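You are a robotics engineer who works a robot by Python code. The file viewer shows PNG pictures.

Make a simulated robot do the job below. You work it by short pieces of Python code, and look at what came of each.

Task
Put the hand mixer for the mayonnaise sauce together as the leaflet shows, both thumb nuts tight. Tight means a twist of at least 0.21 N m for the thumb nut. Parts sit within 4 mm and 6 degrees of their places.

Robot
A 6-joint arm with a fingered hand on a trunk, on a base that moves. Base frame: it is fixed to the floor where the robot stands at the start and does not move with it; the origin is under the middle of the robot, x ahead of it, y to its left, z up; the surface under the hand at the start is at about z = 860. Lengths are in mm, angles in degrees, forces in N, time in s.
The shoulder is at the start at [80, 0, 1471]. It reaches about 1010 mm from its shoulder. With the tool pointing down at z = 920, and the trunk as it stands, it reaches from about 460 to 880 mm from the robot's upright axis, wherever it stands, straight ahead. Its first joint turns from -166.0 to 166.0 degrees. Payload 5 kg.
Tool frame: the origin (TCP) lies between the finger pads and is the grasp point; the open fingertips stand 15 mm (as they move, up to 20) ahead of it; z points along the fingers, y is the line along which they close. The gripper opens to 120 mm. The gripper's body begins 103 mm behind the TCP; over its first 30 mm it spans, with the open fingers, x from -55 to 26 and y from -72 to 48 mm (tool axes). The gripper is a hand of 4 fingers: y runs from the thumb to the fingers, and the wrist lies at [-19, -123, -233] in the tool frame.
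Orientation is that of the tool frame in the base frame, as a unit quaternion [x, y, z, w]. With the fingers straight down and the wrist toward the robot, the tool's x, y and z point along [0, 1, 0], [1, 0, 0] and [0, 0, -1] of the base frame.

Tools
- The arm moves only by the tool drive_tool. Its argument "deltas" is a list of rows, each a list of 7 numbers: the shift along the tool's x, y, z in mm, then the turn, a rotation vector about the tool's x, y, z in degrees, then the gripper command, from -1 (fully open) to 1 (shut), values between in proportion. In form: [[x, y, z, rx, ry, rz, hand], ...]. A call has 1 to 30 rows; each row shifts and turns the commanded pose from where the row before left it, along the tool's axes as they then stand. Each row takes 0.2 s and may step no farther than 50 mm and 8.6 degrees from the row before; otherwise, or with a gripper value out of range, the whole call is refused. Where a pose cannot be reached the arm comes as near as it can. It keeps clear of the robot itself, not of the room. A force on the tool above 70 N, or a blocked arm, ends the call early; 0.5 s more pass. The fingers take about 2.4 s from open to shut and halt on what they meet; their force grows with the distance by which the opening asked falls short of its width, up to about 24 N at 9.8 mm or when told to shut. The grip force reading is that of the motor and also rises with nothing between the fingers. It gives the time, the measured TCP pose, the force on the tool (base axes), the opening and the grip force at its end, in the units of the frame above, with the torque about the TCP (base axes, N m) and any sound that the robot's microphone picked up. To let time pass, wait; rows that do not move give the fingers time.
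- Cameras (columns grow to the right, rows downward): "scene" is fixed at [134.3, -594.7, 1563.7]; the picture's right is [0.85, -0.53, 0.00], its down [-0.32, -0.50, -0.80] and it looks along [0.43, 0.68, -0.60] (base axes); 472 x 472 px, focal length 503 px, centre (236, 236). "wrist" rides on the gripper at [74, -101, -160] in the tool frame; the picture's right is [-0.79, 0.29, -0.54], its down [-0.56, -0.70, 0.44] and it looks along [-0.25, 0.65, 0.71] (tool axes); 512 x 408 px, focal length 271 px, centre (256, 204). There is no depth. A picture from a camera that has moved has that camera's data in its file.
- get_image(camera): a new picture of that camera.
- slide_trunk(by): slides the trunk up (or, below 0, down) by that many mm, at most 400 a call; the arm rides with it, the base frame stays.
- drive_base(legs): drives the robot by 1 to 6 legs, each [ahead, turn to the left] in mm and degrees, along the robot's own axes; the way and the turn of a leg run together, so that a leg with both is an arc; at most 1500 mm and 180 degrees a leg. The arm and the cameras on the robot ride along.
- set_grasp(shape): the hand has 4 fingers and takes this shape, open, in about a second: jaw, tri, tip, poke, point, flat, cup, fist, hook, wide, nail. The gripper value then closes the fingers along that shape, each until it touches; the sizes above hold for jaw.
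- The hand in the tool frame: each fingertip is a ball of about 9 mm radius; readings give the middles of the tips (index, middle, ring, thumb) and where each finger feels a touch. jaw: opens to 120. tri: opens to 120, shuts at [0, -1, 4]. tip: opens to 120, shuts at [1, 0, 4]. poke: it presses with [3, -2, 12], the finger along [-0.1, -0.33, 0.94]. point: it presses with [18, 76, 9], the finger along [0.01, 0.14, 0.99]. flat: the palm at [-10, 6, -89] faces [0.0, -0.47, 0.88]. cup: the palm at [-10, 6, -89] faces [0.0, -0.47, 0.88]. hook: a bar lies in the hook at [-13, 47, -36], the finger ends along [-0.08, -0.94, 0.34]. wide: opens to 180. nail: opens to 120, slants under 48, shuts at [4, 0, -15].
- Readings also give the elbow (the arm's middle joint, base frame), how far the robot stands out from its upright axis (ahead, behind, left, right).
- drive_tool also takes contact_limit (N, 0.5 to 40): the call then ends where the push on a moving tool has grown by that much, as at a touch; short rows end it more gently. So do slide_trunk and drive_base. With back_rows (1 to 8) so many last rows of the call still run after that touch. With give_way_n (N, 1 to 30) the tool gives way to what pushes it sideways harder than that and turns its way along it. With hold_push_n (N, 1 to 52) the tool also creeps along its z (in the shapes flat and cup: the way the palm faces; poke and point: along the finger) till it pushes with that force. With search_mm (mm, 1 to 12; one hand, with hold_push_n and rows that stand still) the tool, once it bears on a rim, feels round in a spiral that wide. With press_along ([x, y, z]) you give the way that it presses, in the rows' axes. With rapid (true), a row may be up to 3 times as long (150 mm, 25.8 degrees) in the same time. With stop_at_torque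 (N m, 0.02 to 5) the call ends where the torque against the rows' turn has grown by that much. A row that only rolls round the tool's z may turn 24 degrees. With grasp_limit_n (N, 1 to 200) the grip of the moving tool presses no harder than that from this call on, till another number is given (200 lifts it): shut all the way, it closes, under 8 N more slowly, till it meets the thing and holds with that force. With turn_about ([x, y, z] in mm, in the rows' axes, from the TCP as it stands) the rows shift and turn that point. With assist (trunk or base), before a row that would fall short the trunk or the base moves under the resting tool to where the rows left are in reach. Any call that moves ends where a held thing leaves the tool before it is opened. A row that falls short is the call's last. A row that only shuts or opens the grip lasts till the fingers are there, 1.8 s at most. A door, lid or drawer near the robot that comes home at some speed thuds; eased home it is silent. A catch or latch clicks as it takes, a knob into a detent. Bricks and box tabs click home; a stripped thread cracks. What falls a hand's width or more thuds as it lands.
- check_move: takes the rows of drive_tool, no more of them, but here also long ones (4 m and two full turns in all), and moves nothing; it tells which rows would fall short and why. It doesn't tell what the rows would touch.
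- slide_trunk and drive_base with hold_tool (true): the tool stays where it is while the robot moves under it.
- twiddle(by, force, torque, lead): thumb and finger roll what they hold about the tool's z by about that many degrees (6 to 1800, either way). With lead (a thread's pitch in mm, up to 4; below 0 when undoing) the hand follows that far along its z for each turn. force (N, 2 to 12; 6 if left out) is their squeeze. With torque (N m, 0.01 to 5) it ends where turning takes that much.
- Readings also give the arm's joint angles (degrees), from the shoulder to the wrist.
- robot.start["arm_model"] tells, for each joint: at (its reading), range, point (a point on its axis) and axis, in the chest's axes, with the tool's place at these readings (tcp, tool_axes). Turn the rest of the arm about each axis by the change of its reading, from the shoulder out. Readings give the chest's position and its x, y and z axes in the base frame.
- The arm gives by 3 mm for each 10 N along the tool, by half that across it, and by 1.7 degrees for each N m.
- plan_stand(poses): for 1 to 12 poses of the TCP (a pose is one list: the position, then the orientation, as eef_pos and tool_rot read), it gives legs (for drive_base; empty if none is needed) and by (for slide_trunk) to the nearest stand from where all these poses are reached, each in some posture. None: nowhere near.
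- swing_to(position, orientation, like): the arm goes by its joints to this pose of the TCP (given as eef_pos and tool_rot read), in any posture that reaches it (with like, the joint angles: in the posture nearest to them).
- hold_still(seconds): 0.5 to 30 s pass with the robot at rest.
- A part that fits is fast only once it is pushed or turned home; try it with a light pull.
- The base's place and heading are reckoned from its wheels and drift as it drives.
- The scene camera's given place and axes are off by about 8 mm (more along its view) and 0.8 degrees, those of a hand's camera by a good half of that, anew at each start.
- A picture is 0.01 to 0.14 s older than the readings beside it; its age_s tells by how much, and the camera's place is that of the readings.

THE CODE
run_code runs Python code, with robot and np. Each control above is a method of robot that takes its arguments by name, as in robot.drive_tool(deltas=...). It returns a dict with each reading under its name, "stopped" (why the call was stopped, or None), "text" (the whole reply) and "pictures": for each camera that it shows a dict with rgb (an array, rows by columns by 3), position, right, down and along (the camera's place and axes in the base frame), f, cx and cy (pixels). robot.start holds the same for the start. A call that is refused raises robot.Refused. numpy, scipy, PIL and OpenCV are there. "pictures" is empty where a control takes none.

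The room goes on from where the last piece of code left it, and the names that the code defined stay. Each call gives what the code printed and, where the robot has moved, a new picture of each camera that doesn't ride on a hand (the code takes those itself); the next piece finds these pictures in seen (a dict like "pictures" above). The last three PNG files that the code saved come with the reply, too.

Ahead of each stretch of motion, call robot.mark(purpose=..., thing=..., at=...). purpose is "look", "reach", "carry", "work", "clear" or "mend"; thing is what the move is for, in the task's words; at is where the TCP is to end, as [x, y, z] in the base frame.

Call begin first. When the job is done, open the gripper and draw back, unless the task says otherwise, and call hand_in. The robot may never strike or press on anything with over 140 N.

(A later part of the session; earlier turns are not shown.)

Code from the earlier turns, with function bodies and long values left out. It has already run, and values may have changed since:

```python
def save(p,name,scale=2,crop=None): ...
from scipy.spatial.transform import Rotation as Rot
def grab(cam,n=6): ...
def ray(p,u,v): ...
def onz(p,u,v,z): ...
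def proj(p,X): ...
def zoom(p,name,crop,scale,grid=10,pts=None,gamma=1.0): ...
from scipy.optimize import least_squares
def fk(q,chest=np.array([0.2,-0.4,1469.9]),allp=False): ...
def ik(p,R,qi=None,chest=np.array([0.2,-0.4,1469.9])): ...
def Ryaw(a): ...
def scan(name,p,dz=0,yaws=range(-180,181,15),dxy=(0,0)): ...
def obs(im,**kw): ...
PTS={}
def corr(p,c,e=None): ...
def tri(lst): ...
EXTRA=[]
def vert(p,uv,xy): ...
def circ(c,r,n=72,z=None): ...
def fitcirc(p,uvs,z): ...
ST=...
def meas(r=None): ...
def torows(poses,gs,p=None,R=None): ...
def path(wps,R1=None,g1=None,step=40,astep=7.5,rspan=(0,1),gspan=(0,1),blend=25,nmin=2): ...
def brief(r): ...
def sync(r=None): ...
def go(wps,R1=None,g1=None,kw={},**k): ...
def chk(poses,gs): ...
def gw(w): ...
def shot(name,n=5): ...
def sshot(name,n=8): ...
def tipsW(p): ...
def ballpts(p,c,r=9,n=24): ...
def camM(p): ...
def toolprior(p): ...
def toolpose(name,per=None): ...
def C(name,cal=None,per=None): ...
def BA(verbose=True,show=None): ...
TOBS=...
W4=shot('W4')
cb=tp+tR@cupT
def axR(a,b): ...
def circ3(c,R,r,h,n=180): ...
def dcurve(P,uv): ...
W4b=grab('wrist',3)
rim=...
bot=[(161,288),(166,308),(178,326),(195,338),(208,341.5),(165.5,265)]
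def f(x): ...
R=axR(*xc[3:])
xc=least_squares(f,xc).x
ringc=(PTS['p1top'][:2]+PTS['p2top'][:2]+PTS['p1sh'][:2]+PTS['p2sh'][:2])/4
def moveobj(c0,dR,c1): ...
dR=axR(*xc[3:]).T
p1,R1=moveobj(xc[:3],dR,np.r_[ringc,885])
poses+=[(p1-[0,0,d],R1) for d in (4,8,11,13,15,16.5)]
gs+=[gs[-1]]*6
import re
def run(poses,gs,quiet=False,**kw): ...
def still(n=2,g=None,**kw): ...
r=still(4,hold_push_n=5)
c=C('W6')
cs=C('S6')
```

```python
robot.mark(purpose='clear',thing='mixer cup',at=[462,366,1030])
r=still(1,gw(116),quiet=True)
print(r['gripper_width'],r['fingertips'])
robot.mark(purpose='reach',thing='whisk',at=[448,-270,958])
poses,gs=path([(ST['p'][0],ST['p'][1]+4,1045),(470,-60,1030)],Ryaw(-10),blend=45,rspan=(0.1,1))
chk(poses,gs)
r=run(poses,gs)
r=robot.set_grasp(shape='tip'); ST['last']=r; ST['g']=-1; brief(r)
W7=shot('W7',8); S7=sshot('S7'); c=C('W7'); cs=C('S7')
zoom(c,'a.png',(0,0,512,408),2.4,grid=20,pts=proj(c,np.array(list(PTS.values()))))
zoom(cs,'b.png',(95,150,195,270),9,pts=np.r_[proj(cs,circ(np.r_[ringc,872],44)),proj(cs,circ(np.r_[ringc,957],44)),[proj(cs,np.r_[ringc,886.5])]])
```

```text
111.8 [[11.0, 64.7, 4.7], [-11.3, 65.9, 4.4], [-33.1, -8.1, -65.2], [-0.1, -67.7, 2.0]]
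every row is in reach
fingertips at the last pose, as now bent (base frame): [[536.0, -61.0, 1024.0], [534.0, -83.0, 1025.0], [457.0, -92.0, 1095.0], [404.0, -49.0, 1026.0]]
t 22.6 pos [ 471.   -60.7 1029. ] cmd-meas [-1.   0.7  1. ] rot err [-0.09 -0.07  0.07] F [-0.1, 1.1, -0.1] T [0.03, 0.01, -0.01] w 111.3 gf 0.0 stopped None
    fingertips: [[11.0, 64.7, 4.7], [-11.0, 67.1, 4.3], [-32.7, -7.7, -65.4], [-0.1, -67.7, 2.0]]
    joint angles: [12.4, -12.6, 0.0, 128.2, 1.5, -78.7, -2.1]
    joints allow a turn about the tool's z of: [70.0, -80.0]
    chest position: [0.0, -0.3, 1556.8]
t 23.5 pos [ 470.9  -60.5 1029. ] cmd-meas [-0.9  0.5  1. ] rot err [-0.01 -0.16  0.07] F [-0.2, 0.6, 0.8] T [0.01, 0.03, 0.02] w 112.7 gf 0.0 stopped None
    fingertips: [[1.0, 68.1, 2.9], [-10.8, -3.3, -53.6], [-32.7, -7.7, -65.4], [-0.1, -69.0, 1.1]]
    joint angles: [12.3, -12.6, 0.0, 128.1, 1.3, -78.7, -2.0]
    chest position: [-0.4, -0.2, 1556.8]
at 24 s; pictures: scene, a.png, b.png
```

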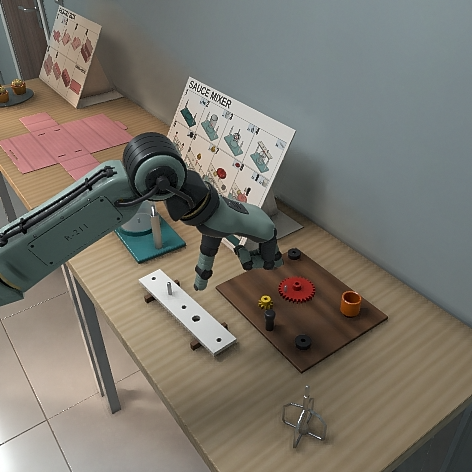

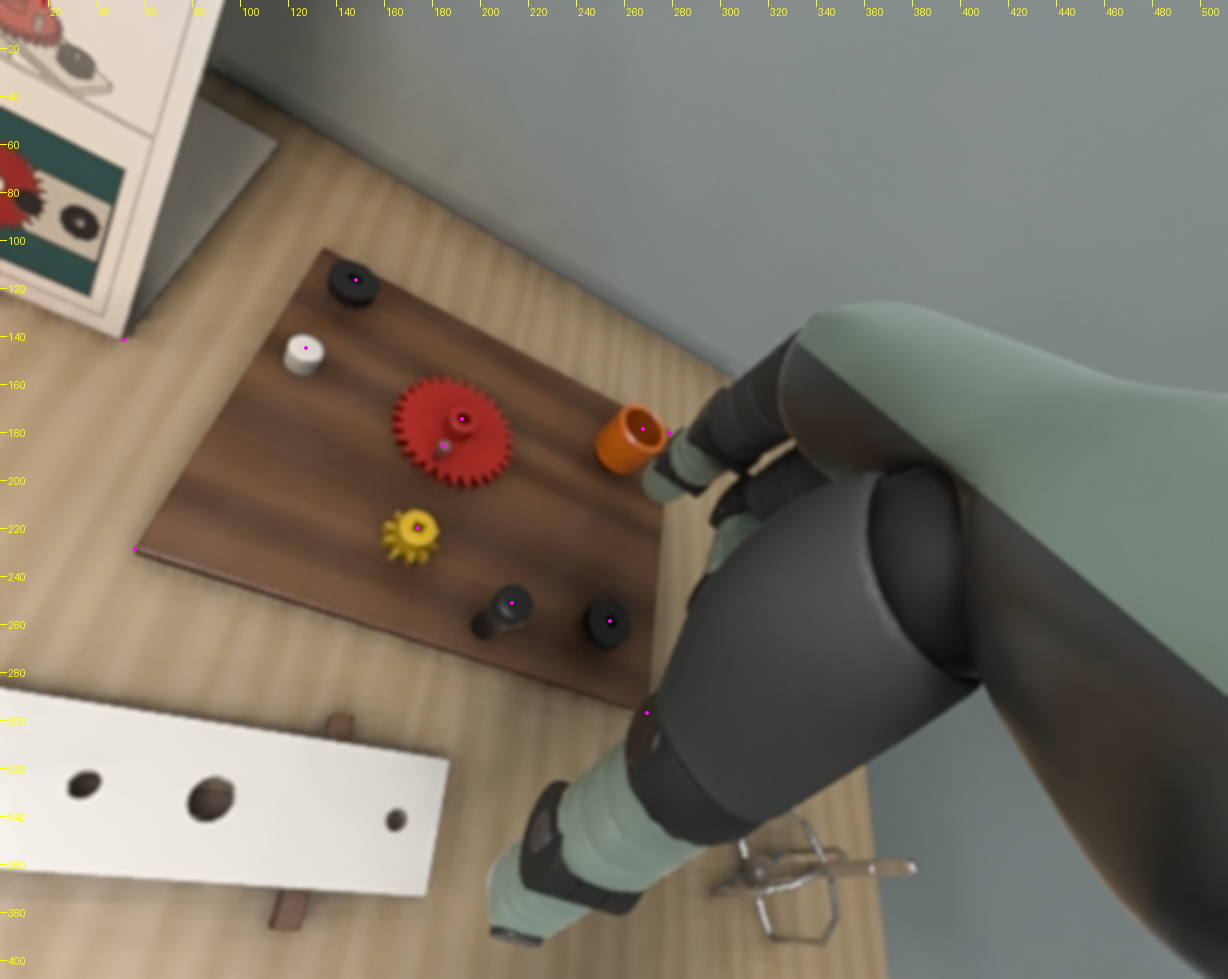

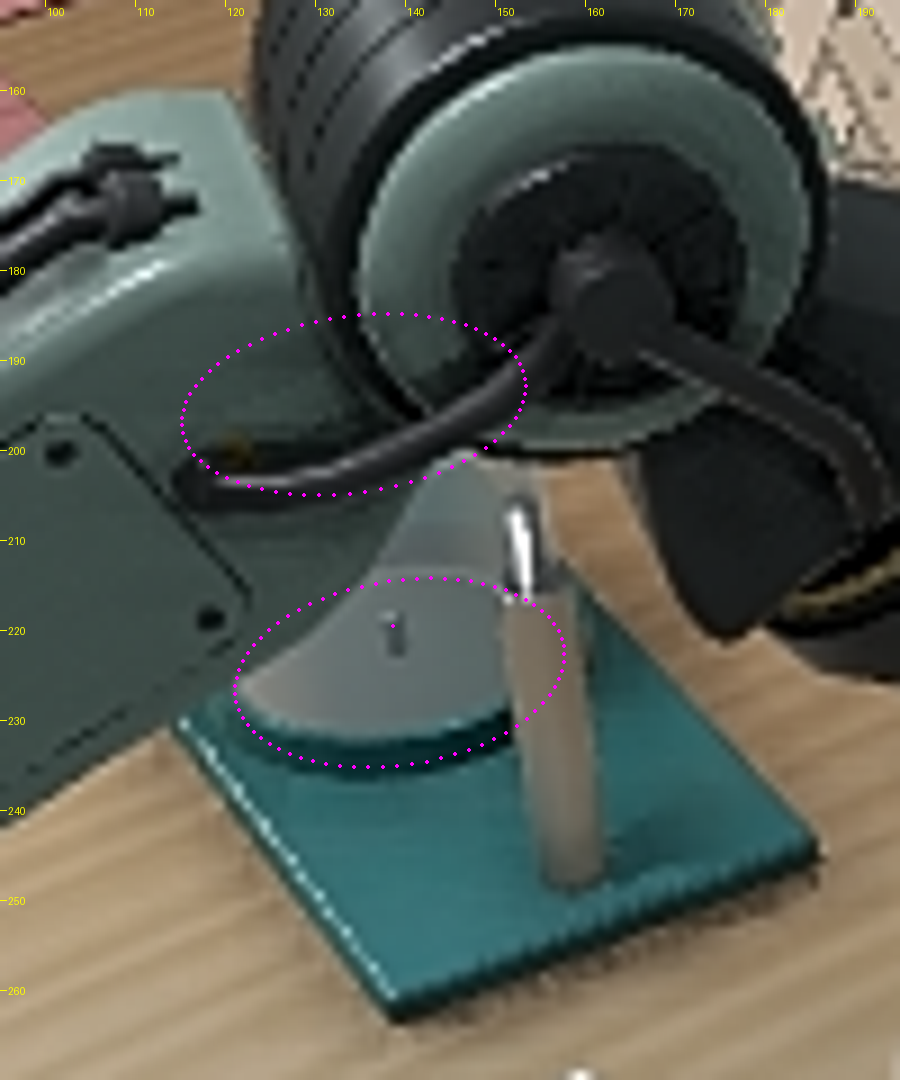

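```python
zoom(c,'a.png',(0,275,200,400),6)
zoom(c,'b.png',(105,95,295,280),6.3)
zoom(c,'c.png',(285,325,395,400),10)
```

```text
at 24 s; pictures: a.png, b.png, c.png
```

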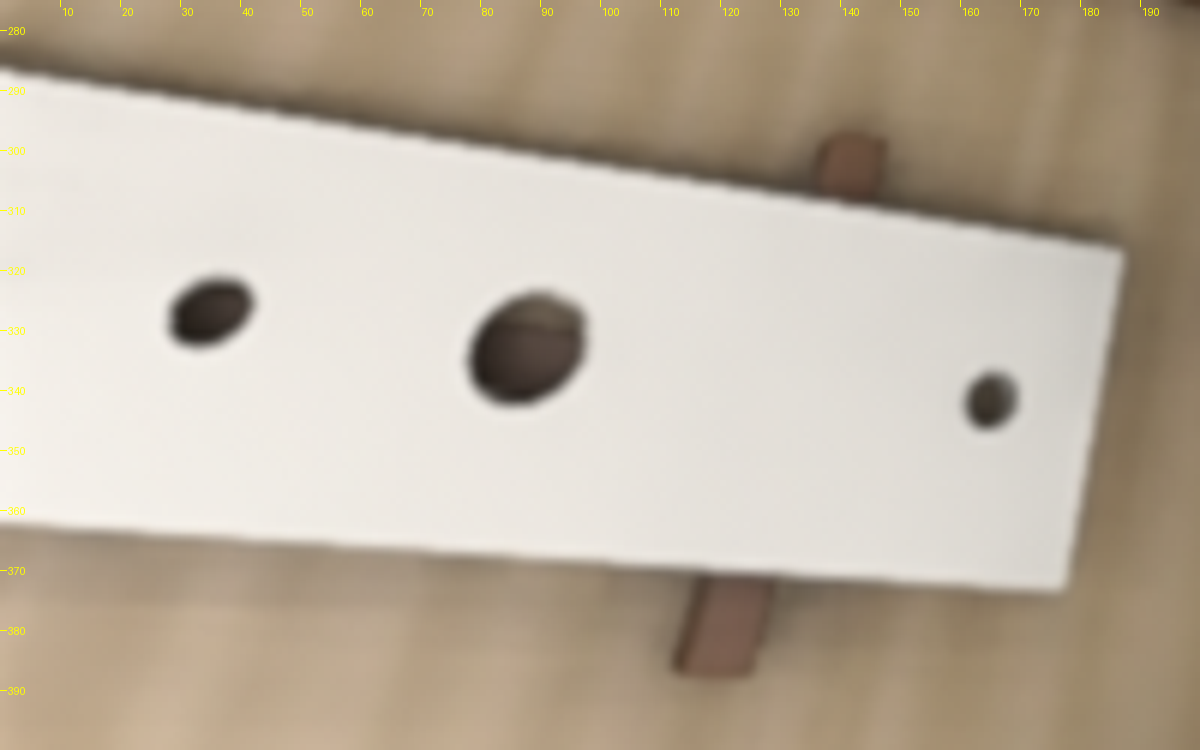

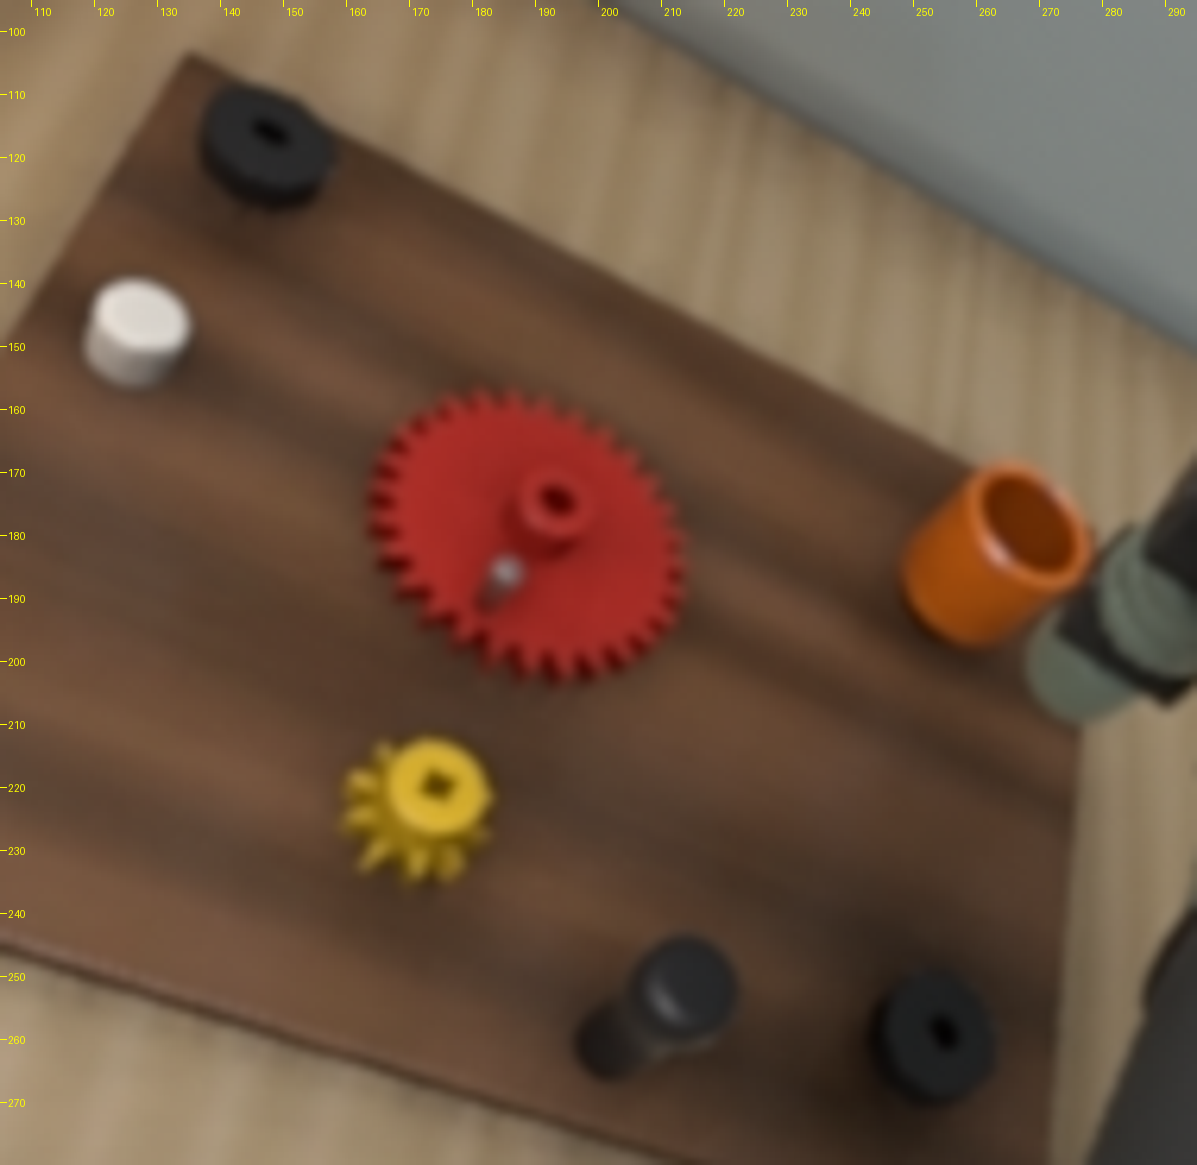

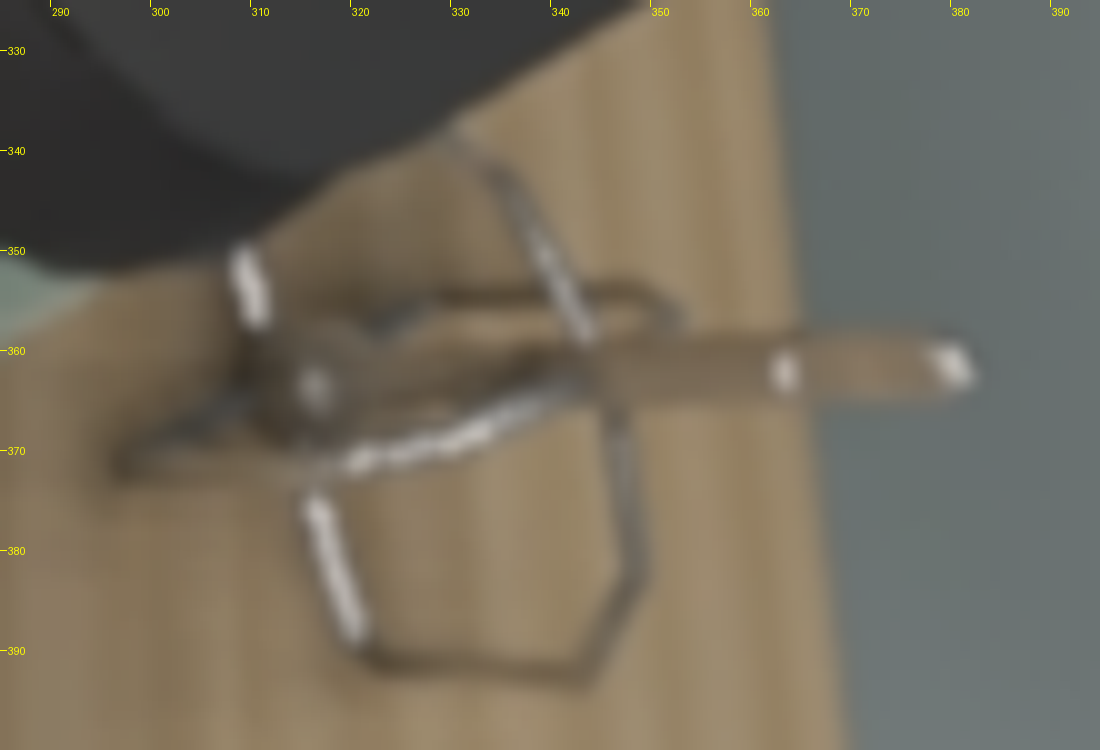

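```python
obs('W7',bmid=(35.1,326.9),bbig=(88.1,332.9),bh2=(165.1,341.7),bcA=(187.6,316.7),bcB=(177.8,373.4),nut1=(148,116),cap=(127.3,145),ghub=(193.4,174.3),gpin=(185.5,185.7),pinion=(174.3,219.7),hand=(213.6,251.5,0.7),nut2=(254.7,258.7),fun=(268.2,178.4),tr1=(56,228.5,0.6),lfBR=(51,141,0.7),wtop=(380.4,361.6,0.6),wsh=(364,362,0.8),wa=(322,391,0.6),wb=(297.3,371.5,0.6),wa2=(344,392.6,0.6))
obs('S0',bmid=(184,307),bbig=(196,318.3),bh2=(218.9,339.8),bcA=(236.8,338.8),bcB=(214.2,353.3),bh1=(153.7,278.3),wtop=(307.4,386.4,0.6),wsh=(306.3,396.5,0.8),wa=(294.5,447,0.6),wb=(283.3,421,0.6),wa2=(295,431,0.9))
TOBS+=[('W7','W7',W7['tips'][0],(277.5,200),1.0)]
r=BA(show=['bmid','bbig','bh2','bcA','bcB','nut1','nut2','cap','ghub','gpin','pinion','hand','fun','wtop','wsh','wa','wb','wa2','p1top','p2top','p1sh'])
wxy=(PTS['wtop'][:2]+PTS['wsh'][:2])/2
print('arm angles',[np.degrees(np.arctan2(*(PTS[k][:2]-wxy)[::-1])).round(1) for k in ('wa','wb','wa2')],[np.linalg.norm(PTS[k][:2]-wxy).round(1) for k in ('wa','wb','wa2')])
cs=C('S0')
print('arms scene',[onz(cs,*uv,863).round(1) for uv in [(294.5,447),(283.3,421),(324,440),(311.5,413)]])
```

```text
cal s [ 1.18 -5.98 -4.51 -0.05 -0.52  1.38] w [ 0.14 -2.26  3.63 -0.1  -0.34  0.07] sd w [0.68 0.64 0.85 0.12 0.13 0.11]
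bbig [418.7  17.7 882.2] [0.8 0.8 1.6]
bcA [455.5 -67.3 881.2] [0.9 0.9 1.4]
bcB [403.6 -73.6 881.8] [0.8 0.9 1.4]
bh2 [427.1 -51.7 881.8] [0.8 0.9 1.4]
bmid [413.9  57.1 882.2] [0.8 0.8 1.7]
cap [631.5  74.2 881. ] [0.9 0.8 1.1]
fun [ 676.7 -122.7  909. ] [1.2 1.1 1.2]
ghub [633.1 -16.1 886.4] [1.1 0.9 1.2]
gpin [607.  -11.5 889.6] [0.9 0.9 1.1]
hand [526.9 -68.  906. ] [1.  1.1 1.3]
nut1 [693.7  71.8 882.4] [1.1 0.9 1.1]
nut2 [ 551.8 -136.8  882.3] [1.  1.  1.1]
p1sh [461.4 487.5 962.3] [0.9 0.8 1. ]
p1top [461.5 487.7 985.7] [0.8 0.7 0.9]
p2top [460.1 268.2 985.7] [0.7 0.6 0.9]
pinion [556.2 -15.3 885.3] [0.9 0.8 1.1]
wa [ 419.6 -282.1  863.4] [1.2 1.5 1.5]
wa2 [ 419.4 -280.3  903.2] [1.2 1.6 1.5]
wb [ 433.6 -237.8  863.2] [1.2 1.4 1.5]
wsh [ 449.  -266.7  947.4] [1.2 1.5 1.4]
wtop [ 449.1 -266.3  969.9] [1.1 1.4 1.2]
rms 0.42 big []
tobs [ 0.6  0.6 -0.5 -0.4 -0.1  0.2  0.1 -0.1  0.2 -0.1  0.  -0.5]
arm angles [np.float64(-152.2), np.float64(118.2), np.float64(-155.0)] [np.float64(33.3), np.float64(32.6), np.float64(32.7)]
arms scene [array([ 420.1, -281.9,  863. ]), array([ 432.5, -237.5,  863. ]), array([ 464.4, -297.6,  863. ]), array([ 478.5, -250.9,  863. ])]
at 24 s; pictures: none, as the robot has not moved
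```

```python
poses,gs=path([(449,-240,1020),(449,-266.8,998)],Ryaw(28),g1=gw(50),blend=30)
chk(poses,gs)
r=run(poses,gs)
W8=shot('W8',10); S8=sshot('S8'); c=C('W8'); cs=C('S8')
zoom(c,'a.png',(150,190,310,350),7,pts=proj(c,np.array([PTS[k] for k in ('wtop','wsh','wa','wb','wa2')])))
zoom(cs,'b.png',(250,320,360,455),8,pts=np.vstack([ballpts(cs,t) for t in tipsW(S8)]))
```

```text
every row is in reach
fingertips at the last pose, as now bent (base frame): [[510.0, -235.0, 994.0], [451.0, -280.0, 1053.0], [458.0, -300.0, 1062.0], [388.0, -300.0, 995.0]]
t 25.6 pos [ 448.6 -267.   996. ] cmd-meas [0.4 0.2 2. ] rot err [-0.06 -0.1   0.01] F [0.0, 0.1, 0.1] T [-0.04, 0.01, 0.0] w 55.2 gf 6.2 stopped None
    fingertips: [[0.0, 34.8, 4.8], [-11.9, -5.1, -55.8], [-32.9, -8.0, -65.6], [-0.5, -38.6, 4.1]]
    joint angles: [51.8, 8.8, 0.0, 99.4, 36.8, -98.7, -70.8]
    joints allow a turn about the tool's z of: [150.0, -30.0]
    chest position: [-0.4, 0.2, 1556.8]
at 26 s; pictures: scene, a.png, b.png
```

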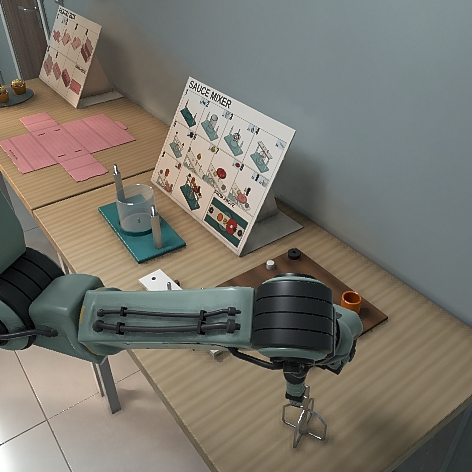

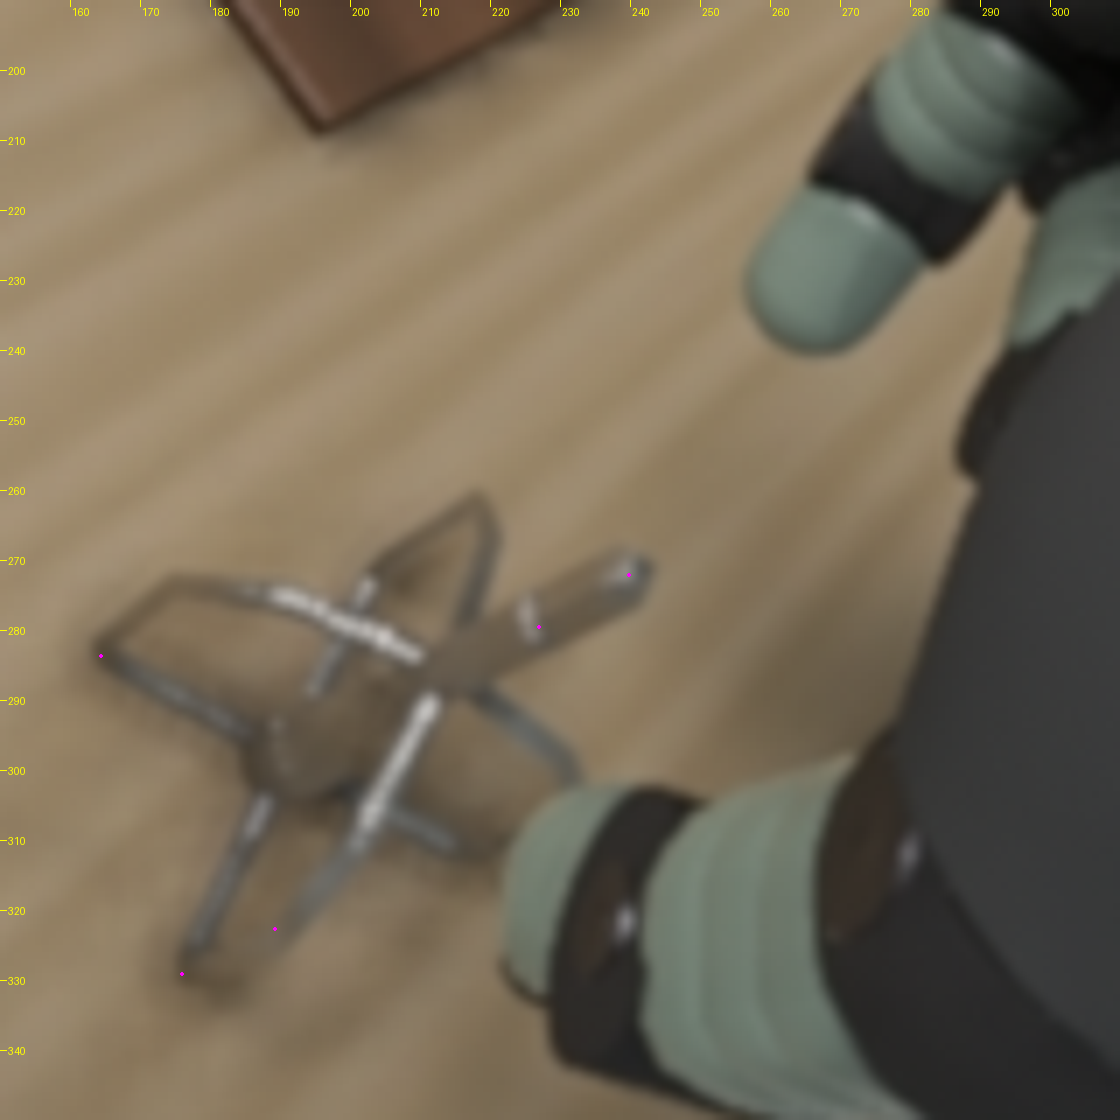

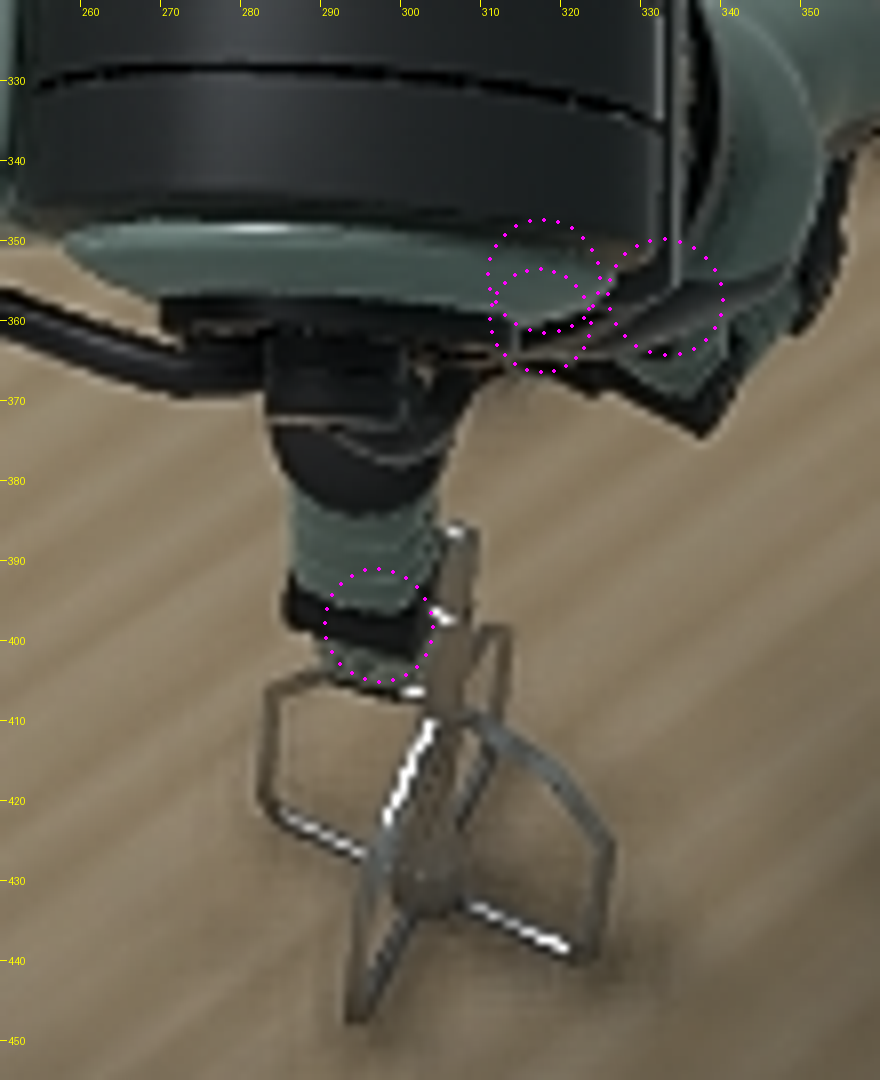

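```python
obs('W8',wtop=(239.4,272,0.6),wsh=(226.5,279.5,0.9),wa=(176.3,328.5,0.7),wb=(165,282.7,0.7),tr4=(196.5,207.8,0.7))
TOBS+=[('W8','W8',W8['tips'][0],(267,230.3),0.7)]
r=BA(show=['wtop','wsh','wa','wb'])
print(toolpose('W8')[0],ST['p'])
wxy=PTS['wtop'][:2]*.7+PTS['wsh'][:2]*.3
tgt=np.r_[wxy,962]-ST['R']@np.array([0.3,-0.5,0])
r=go([tgt],g1=gw(26),step=20,nmin=4)
r=still(1,1.0,grasp_limit_n=12)
W9=shot('W9',8); c=C('W9')
zoom(c,'a.png',(150,190,310,350),7,pts=proj(c,np.array([PTS[k] for k in ('wtop','wsh','wa','wb','wa2')])))
```

```text
cal s [ 1.22 -5.56 -3.6  -0.02 -0.52  1.35] w [ 0.37 -2.53  3.62 -0.11 -0.38  0.06] sd w [0.61 0.59 0.85 0.12 0.13 0.1 ]
wa [ 419.9 -281.7  863.6] [0.9 0.9 1.4]
wb [ 434.1 -237.4  863.6] [0.9 0.9 1.4]
wsh [ 449.1 -266.5  947.4] [1.  0.9 1.3]
wtop [ 449.2 -266.   969.9] [0.9 0.8 1. ]
rms 0.42 big []
tobs [ 0.5  0.9 -0.5 -0.1 -0.2  0.4  0.   0.   0.3  0.1 -0.1 -0.2  0.3 -0.8]
[ 448.45303355 -267.27342072  996.89532806] [ 449.  -266.8  998. ]
t 26.9 pos [ 449.1 -267.7  961.5] cmd-meas [0.7 1.5 0.5] rot err [-0.16 -0.04  0.01] F [-0.8, 0.2, 0.7] T [0.0, 0.0, -0.03] w 30.2 gf 1.8 stopped None
    fingertips: [[1.4, 22.6, 4.7], [-12.3, -3.4, -55.7], [-33.1, -8.2, -65.5], [0.9, -24.9, 3.1]]
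    joint angles: [51.7, 8.1, 0.0, 94.2, 36.4, -94.0, -74.3]
    joints allow a turn about the tool's z of: [160.0, -40.0]
    chest position: [-0.3, -0.4, 1556.8]
t 29.0 pos [ 449.2 -267.8  961.6] cmd-meas [0.6 1.6 0.4] rot err [-0.16 -0.04  0.01] F [0.4, 0.5, 0.4] T [0.01, -0.04, -0.02] w 2.4 gf 11.9 stopped None
    mean force: [0.12, 0.03, 0.09]
    fingertips: [[3.0, 8.8, 5.5], [-11.8, -5.0, -62.7], [-33.0, -7.8, -72.3], [-0.3, -10.0, 3.3]]
    touch: [[1.7, 2.8, 5.0], -, -, [0.7, -2.3, 2.7]]
    joint angles: [51.7, 8.1, 0.0, 94.3, 36.5, -94.0, -74.3]
    joints allow a turn about the tool's z of: [160.0, -40.0]
    chest position: [-0.3, -0.3, 1556.8]
at 29 s; pictures: scene, a.png
```

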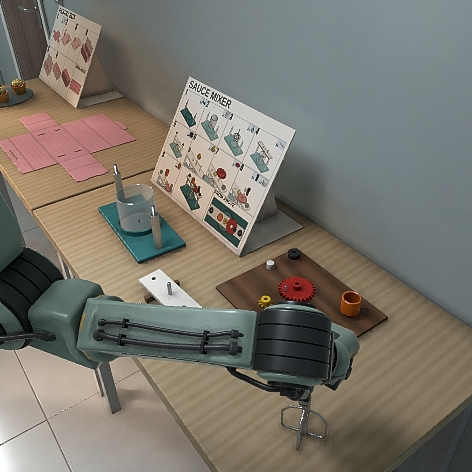

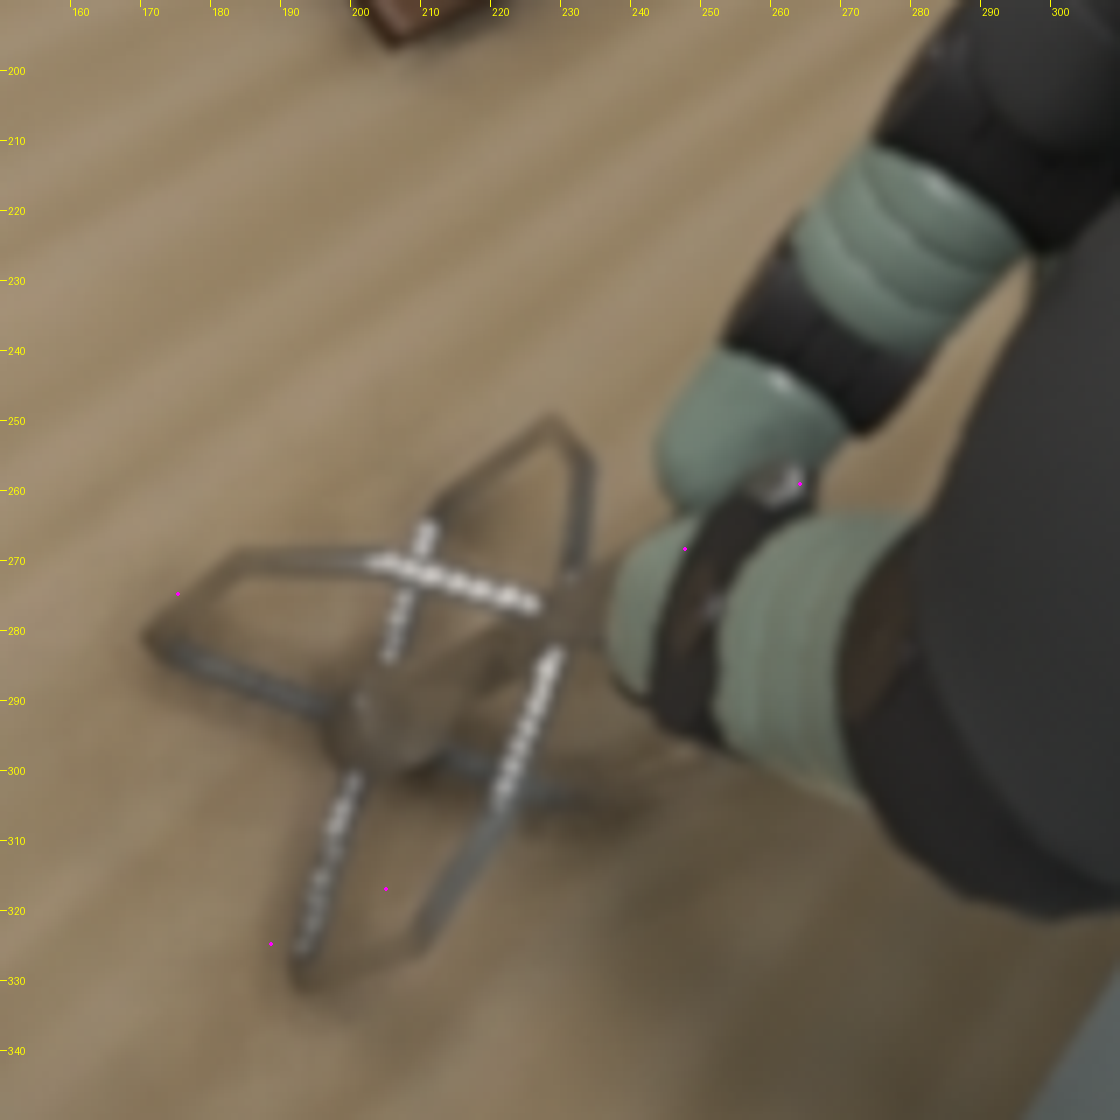

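```python
def whiskpts(x):
    R=axR(x[3],x[4])@Rot.from_euler('z',x[5],degrees=True).as_matrix(); d={}
    for k in range(4):
        e=np.array([np.cos(k*np.pi/2),np.sin(k*np.pi/2),0])
        d['b%d'%k]=x[:3]+R@(e*WM[0]+[0,0,WM[1]]); d['t%d'%k]=x[:3]+R@(e*WM[0]+[0,0,WM[2]])
    d['top']=x[:3]+R@[0,0,WM[3]]; d['foot']=x[:3]; d['j']=x[:3]+R@[0,0,WM[4]]
    return d
WM=np.array([33,3.5,43,110,62.])
o8={'b1':(165,282.7),'t1':(174.5,273.3),'b0':(202.3,271),'t0':(218,261),'b2':(176.3,328.5),'top':(239.4,272),'j':(213,286)}
o0={'b2':(294.5,447),'b1':(283.3,421),'t1':(283.7,406),'b3':(324,440),'t3':(326,425.5),'t0':(313,398.5),'top':(307.4,386.4)}
o7={'b2':(322,391),'b1':(297.3,371.5),'t2':(344,392.6),'top':(380.4,361.6),'j':(345,362)}
def g(y):
    WM[:]=y[3:]; d=whiskpts(np.array([y[0],y[1],860,0,0,y[2]]))
    return np.concatenate([proj(C(n),d[k])-uv for n,o in (('W8',o8),('S0',o0),('W7',o7)) for k,uv in o.items()])
r=least_squares(g,np.r_[449,-266.5,28,WM]); print(r.x.round(2),r.fun.round(1)); WM[:]=r.x[3:]
def fitwhisk(lst,x0):
    def g(x):
        d=whiskpts(x); return np.concatenate([proj(C(n),d[k])-uv for n,o in lst for k,uv in o.items()])
    r=least_squares(g,x0); print('whisk',r.x.round(2),r.fun.round(1),np.sqrt(np.diag(np.linalg.inv(r.jac.T@r.jac))).round(1)*.5); return r.x
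xw=fitwhisk([('W9',{'b1':(171.5,281),'t1':(184,270.5),'b0':(211.7,262),'t0':(228.3,250.7),'b2':(192.7,329.7),'t2':(209.5,325.7),'top':(261.7,259.2),'j':(231,277.5)})],np.array([449,-266.5,860,0,0,40.]))
tp,tR=toolpose('W9'); print('foot in tool',tR.T@(xw[:3]-tp))
```

```text
[ 449.41 -266.12   28.31   33.47    3.07   40.73  109.74   59.39] [-1.2  0.1  0.8  0.2  1.5 -0.2 -0.   0.5 -0.1  0.3  0.3 -0.1  0.   0.  -0.   0.5  0.2 -0.4  0.6  0.2 -0.4 -0.9 -0.4 -0.8  0.   0.  -0.1  0.3 -0.
 -0.2 -0.9  0.7 -0.4 -0.1 -0.1 -0.1  0.   0.4]
whisk [ 446.61 -267.31  862.92   -1.18   -0.55   36.84] [-0.6  0.7  0.1 -0.1  0.8  0.1  0.3 -0.7  0.3  0.4  0.  -1.3  0.7  0.2 -1.5  0.9] [0.5  0.25 1.15 0.25 0.35 0.35]
foot in tool [ 0.6223965  -2.05396123 98.56687057]
at 29 s; pictures: none, as the robot has not moved
```

```python
robot.mark(purpose='carry',thing='whisk',at=[461,378,977])
poses,gs=path([(449,-267,1030),(490,200,1105),(461.5,377.5,1105),(461.5,377.5,1072)],Ryaw(-9),blend=45,step=38,rspan=(0.08,0.8))
print(len(poses)); chk(poses,gs)
r=run(poses,gs)
W10=shot('W10',10); S10=sshot('S10'); c=C('W10'); cs=C('S10')
zoom(c,'a.png',(120,200,300,380),6.5)
zoom(cs,'b.png',(90,120,190,250),9)
zoom(c,'c.png',(0,0,512,408),2.4,grid=20,pts=proj(c,np.array(list(PTS.values()))))
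```

```text
26
every row is in reach
fingertips at the last pose, as now bent (base frame): [[472.0, 379.0, 1066.0], [456.0, 366.0, 1134.0], [450.0, 346.0, 1143.0], [453.0, 379.0, 1068.0]]
t 34.7 pos [ 462.8  377.9 1069.9] cmd-meas [-1.3 -0.4  2.1] rot err [ 0.06 -0.25 -0.08] F [-0.3, -0.4, -0.3] T [0.03, -0.01, 0.0] w 3.5 gf 11.8 stopped None
    fingertips: [[3.4, 7.8, 5.2], [-11.8, -3.1, -69.0], [-32.8, -4.3, -77.4], [1.3, -9.5, 3.3]]
    touch: [[2.6, 3.1, 4.6], -, -, [2.8, -3.4, 2.6]]
    joint angles: [-55.5, 14.9, 0.0, 104.1, -33.2, -99.4, 53.0]
    joints allow a turn about the tool's z of: [30.0, -140.0]
    chest position: [-0.1, 0.2, 1556.8]
at 35 s; pictures: scene, a.png, b.png, c.png
```

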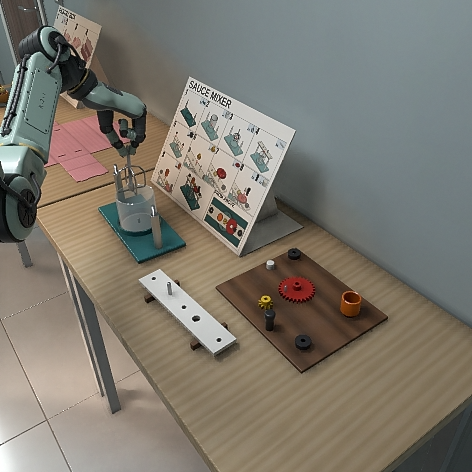

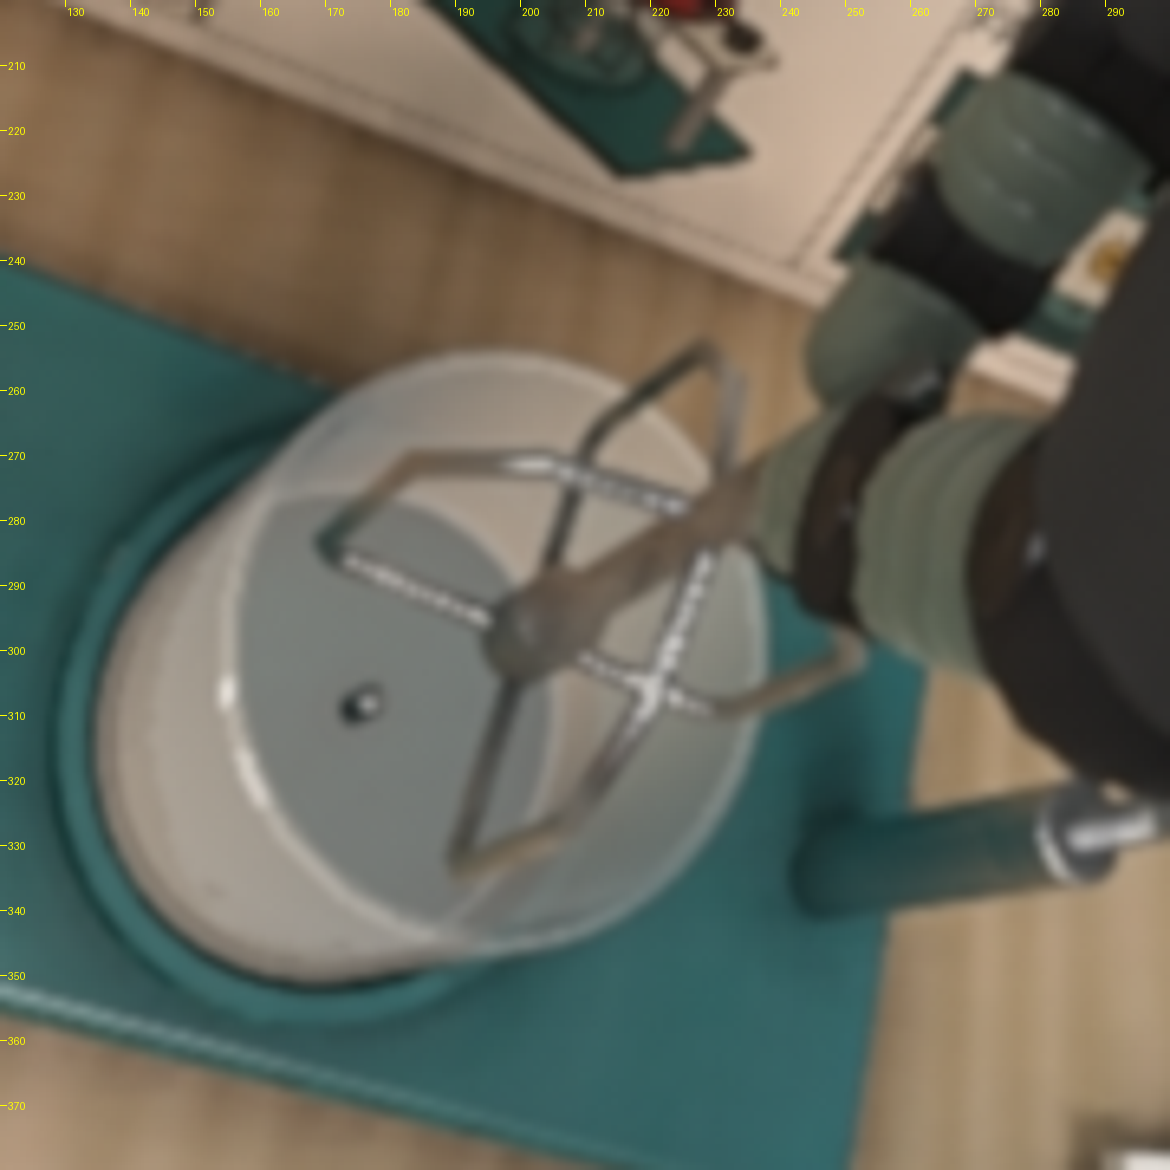

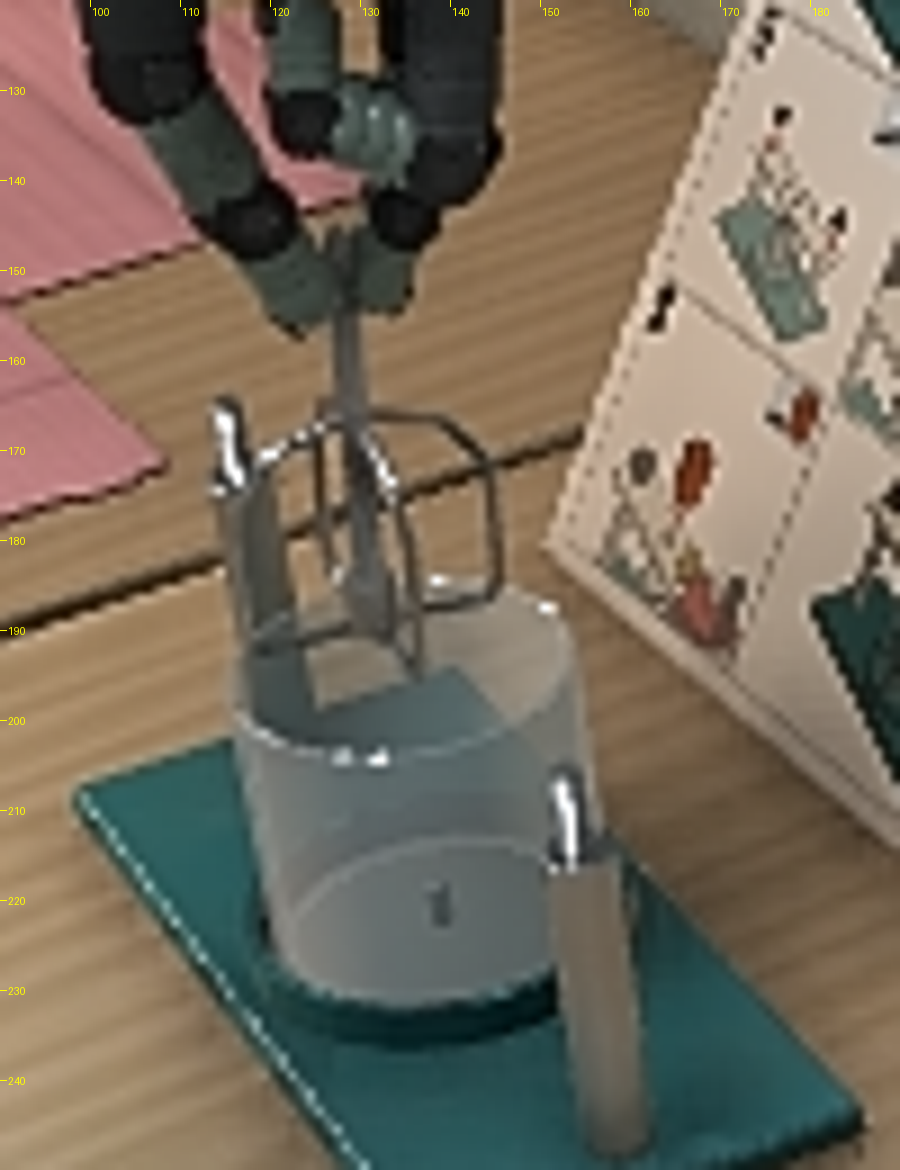

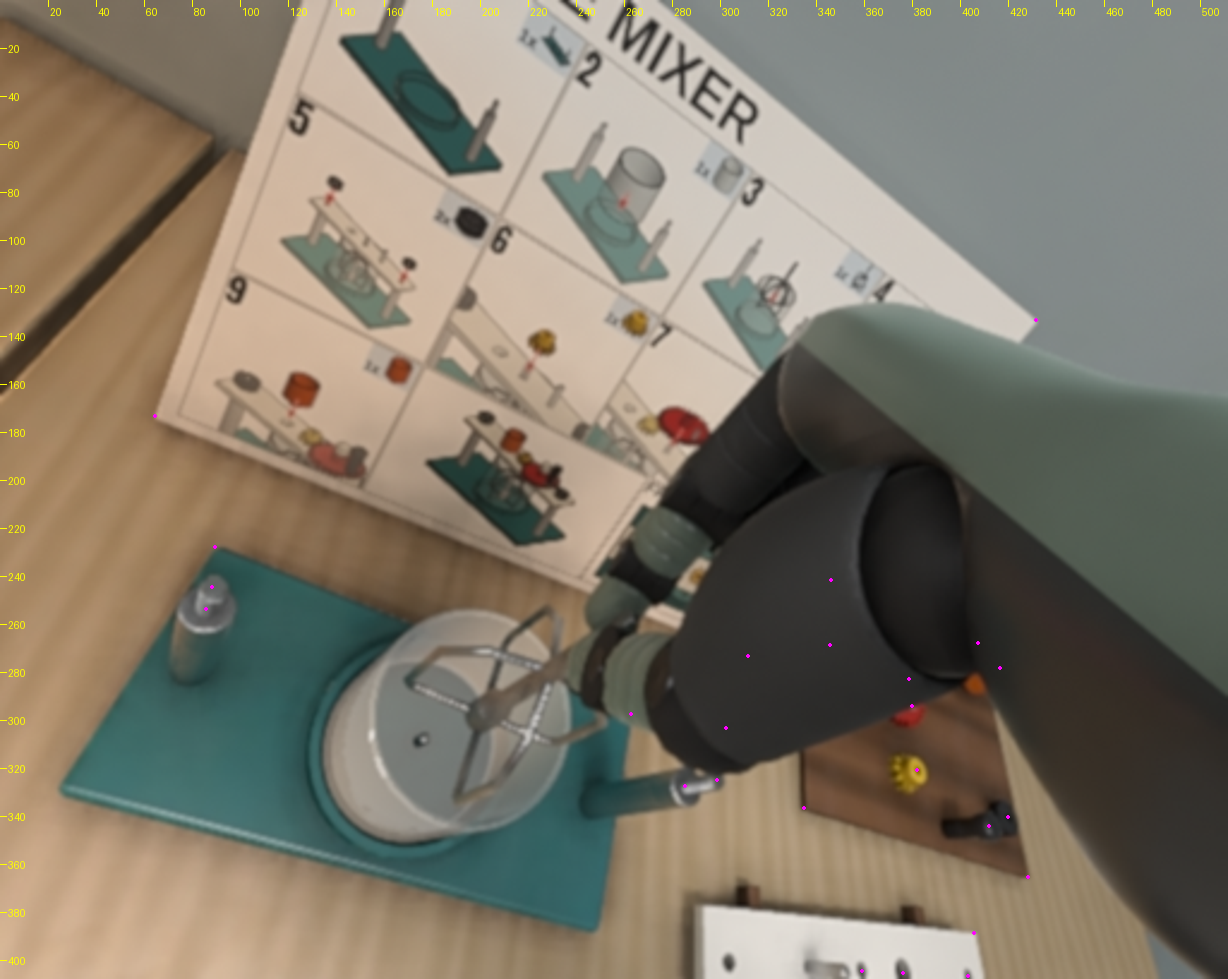

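```python
zoom(c,'a.png',(55,215,125,295),10,pts=proj(c,np.array(list(PTS.values()))))
obs('W10',pin2=(176.6,308),p2sh=(286.2,328,0.6),p1top=(88.7,244.3,0.6),p1sh=(85.8,253.6,0.6),pinion=(382.3,320.5,0.6),bh1=(303.8,401,0.6),tr4=(428.6,365,0.7),lfBL=(64.7,173.3,0.7))
obs('S10',pin2=(138.7,219,0.5))
obs('W6',pin2=(219.3,281.8,1.0))
r=BA(show=['pin2','p1top','p2top','p1sh','p2sh','bh1','bh2','bmid'])
xw=fitwhisk([('W10',{'b1':(170,283.5),'t1':(183,271.2),'b0':(210.7,267),'t0':(228.7,253.3),'b2':(190.7,333.7),'t2':(207.5,326.5),'b3':(231,309),'t3':(251.5,301),'j':(229.5,279.5),'top':(261,258.7)}),('S10',{'b0':(144.8,186.3),'t0':(144.2,171.5),'b3':(136,194.7),'b2':(118,192),'top':(127.8,146.3)})],np.array([461,378,970,0,0,0.]))
tp,tR=toolpose('W10'); print('tool',tp,'foot in tool',tR.T@(xw[:3]-tp))
```

```text
cal s [ 1.38 -5.62 -3.66 -0.02 -0.53  1.35] w [ 0.44 -2.53  3.65 -0.11 -0.4   0.06] sd w [0.59 0.58 0.84 0.11 0.12 0.09]
bh1 [401.1 167.4 882.4] [0.9 1.  1.1]
bh2 [427.3 -51.6 882. ] [0.8 0.7 1.3]
bmid [414.1  57.3 882.4] [0.7 0.7 1.6]
p1sh [461.5 487.6 962.6] [0.8 0.6 0.9]
p1top [461.6 487.8 986. ] [0.7 0.6 0.9]
p2sh [459.8 268.4 962.7] [0.6 0.6 0.9]
p2top [460.2 268.1 986. ] [0.6 0.6 0.9]
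pin2 [460.5 377.1 888.9] [0.9 0.7 1.5]
rms 0.41 big []
tobs [ 0.5  0.9 -0.5 -0.1 -0.3  0.4  0.   0.1  0.3  0.1 -0.1 -0.2  0.3 -0.8]
whisk [456.42 378.87 970.07  -1.09   3.31  -2.78] [-0.3  0.7  0.7 -0.   0.9 -0.3 -0.6  0.2 -0.5 -0.1 -0.1 -0.6  0.5  0.5 -0.6 -0.7 -0.9  0.5  0.9 -0.4  0.5 -0.4 -0.3 -0.2  0.7  0.8 -0.5  0.6 -1.2
 -0.2] [0.25 0.25 0.4  0.25 0.2  0.3 ]
tool [ 462.28310032  378.03876611 1070.63229072] foot in tool [ -0.0459275   -5.53947036 100.58002571]
at 35 s; pictures: a.png
```

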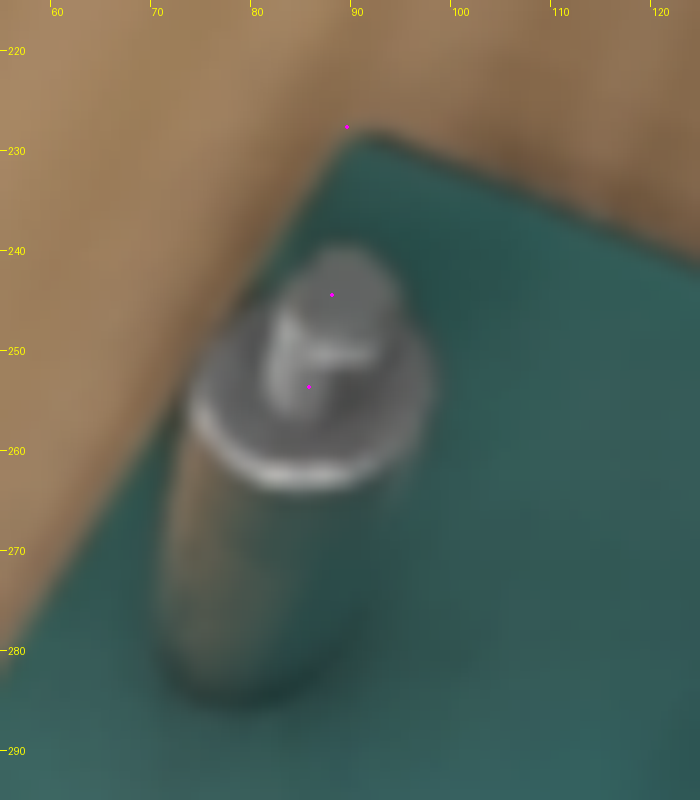

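```python
obs('W10',p1top=(89.4,244.9,0.5),p1sh=(86.2,253.6,0.5))
r=BA(False)
pin=PTS['pin2'][:2]; print(pin)
dR=Rot.from_euler('z',2,degrees=True).as_matrix()@axR(xw[3],xw[4]).T
p1,R1=moveobj(xw[:3],dR,np.r_[pin,896])
r=go([p1+[0,0,62],p1],R1,step=22,rspan=(0,0.3),blend=5)
W11=shot('W11',10); S11=sshot('S11'); c=C('W11'); cs=C('S11')
d=whiskpts(np.r_[pin,896,0,0,-0.8])
zoom(c,'a.png',(140,210,300,370),7,pts=np.r_[proj(c,np.array(list(d.values()))),[proj(c,PTS['pin2'])]])
zoom(cs,'b.png',(100,160,180,250),11,pts=proj(cs,np.array(list(d.values()))))
```

```text
[460.49571563 377.23111295]
t 35.9 pos [461.  373.4 995.9] cmd-meas [-1.2  0.5  2.1] rot err [ 0.1  -0.12  0.06] F [0.3, 0.5, -1.4] T [-0.02, -0.02, 0.01] w 3.5 gf 11.9 stopped None
    fingertips: [[3.4, 7.8, 5.2], [-11.8, -3.1, -69.0], [-32.8, -4.3, -77.4], [1.3, -9.5, 3.3]]
    touch: [[2.2, 2.9, 3.8], -, -, [2.1, -3.2, 3.3]]
    joint angles: [-56.3, 9.1, 0.0, 97.8, -34.5, -86.0, 59.8]
    joints allow a turn about the tool's z of: [60.0, -170.0]
    chest position: [-0.3, -0.2, 1556.8]
at 36 s; pictures: scene, a.png, b.png
```

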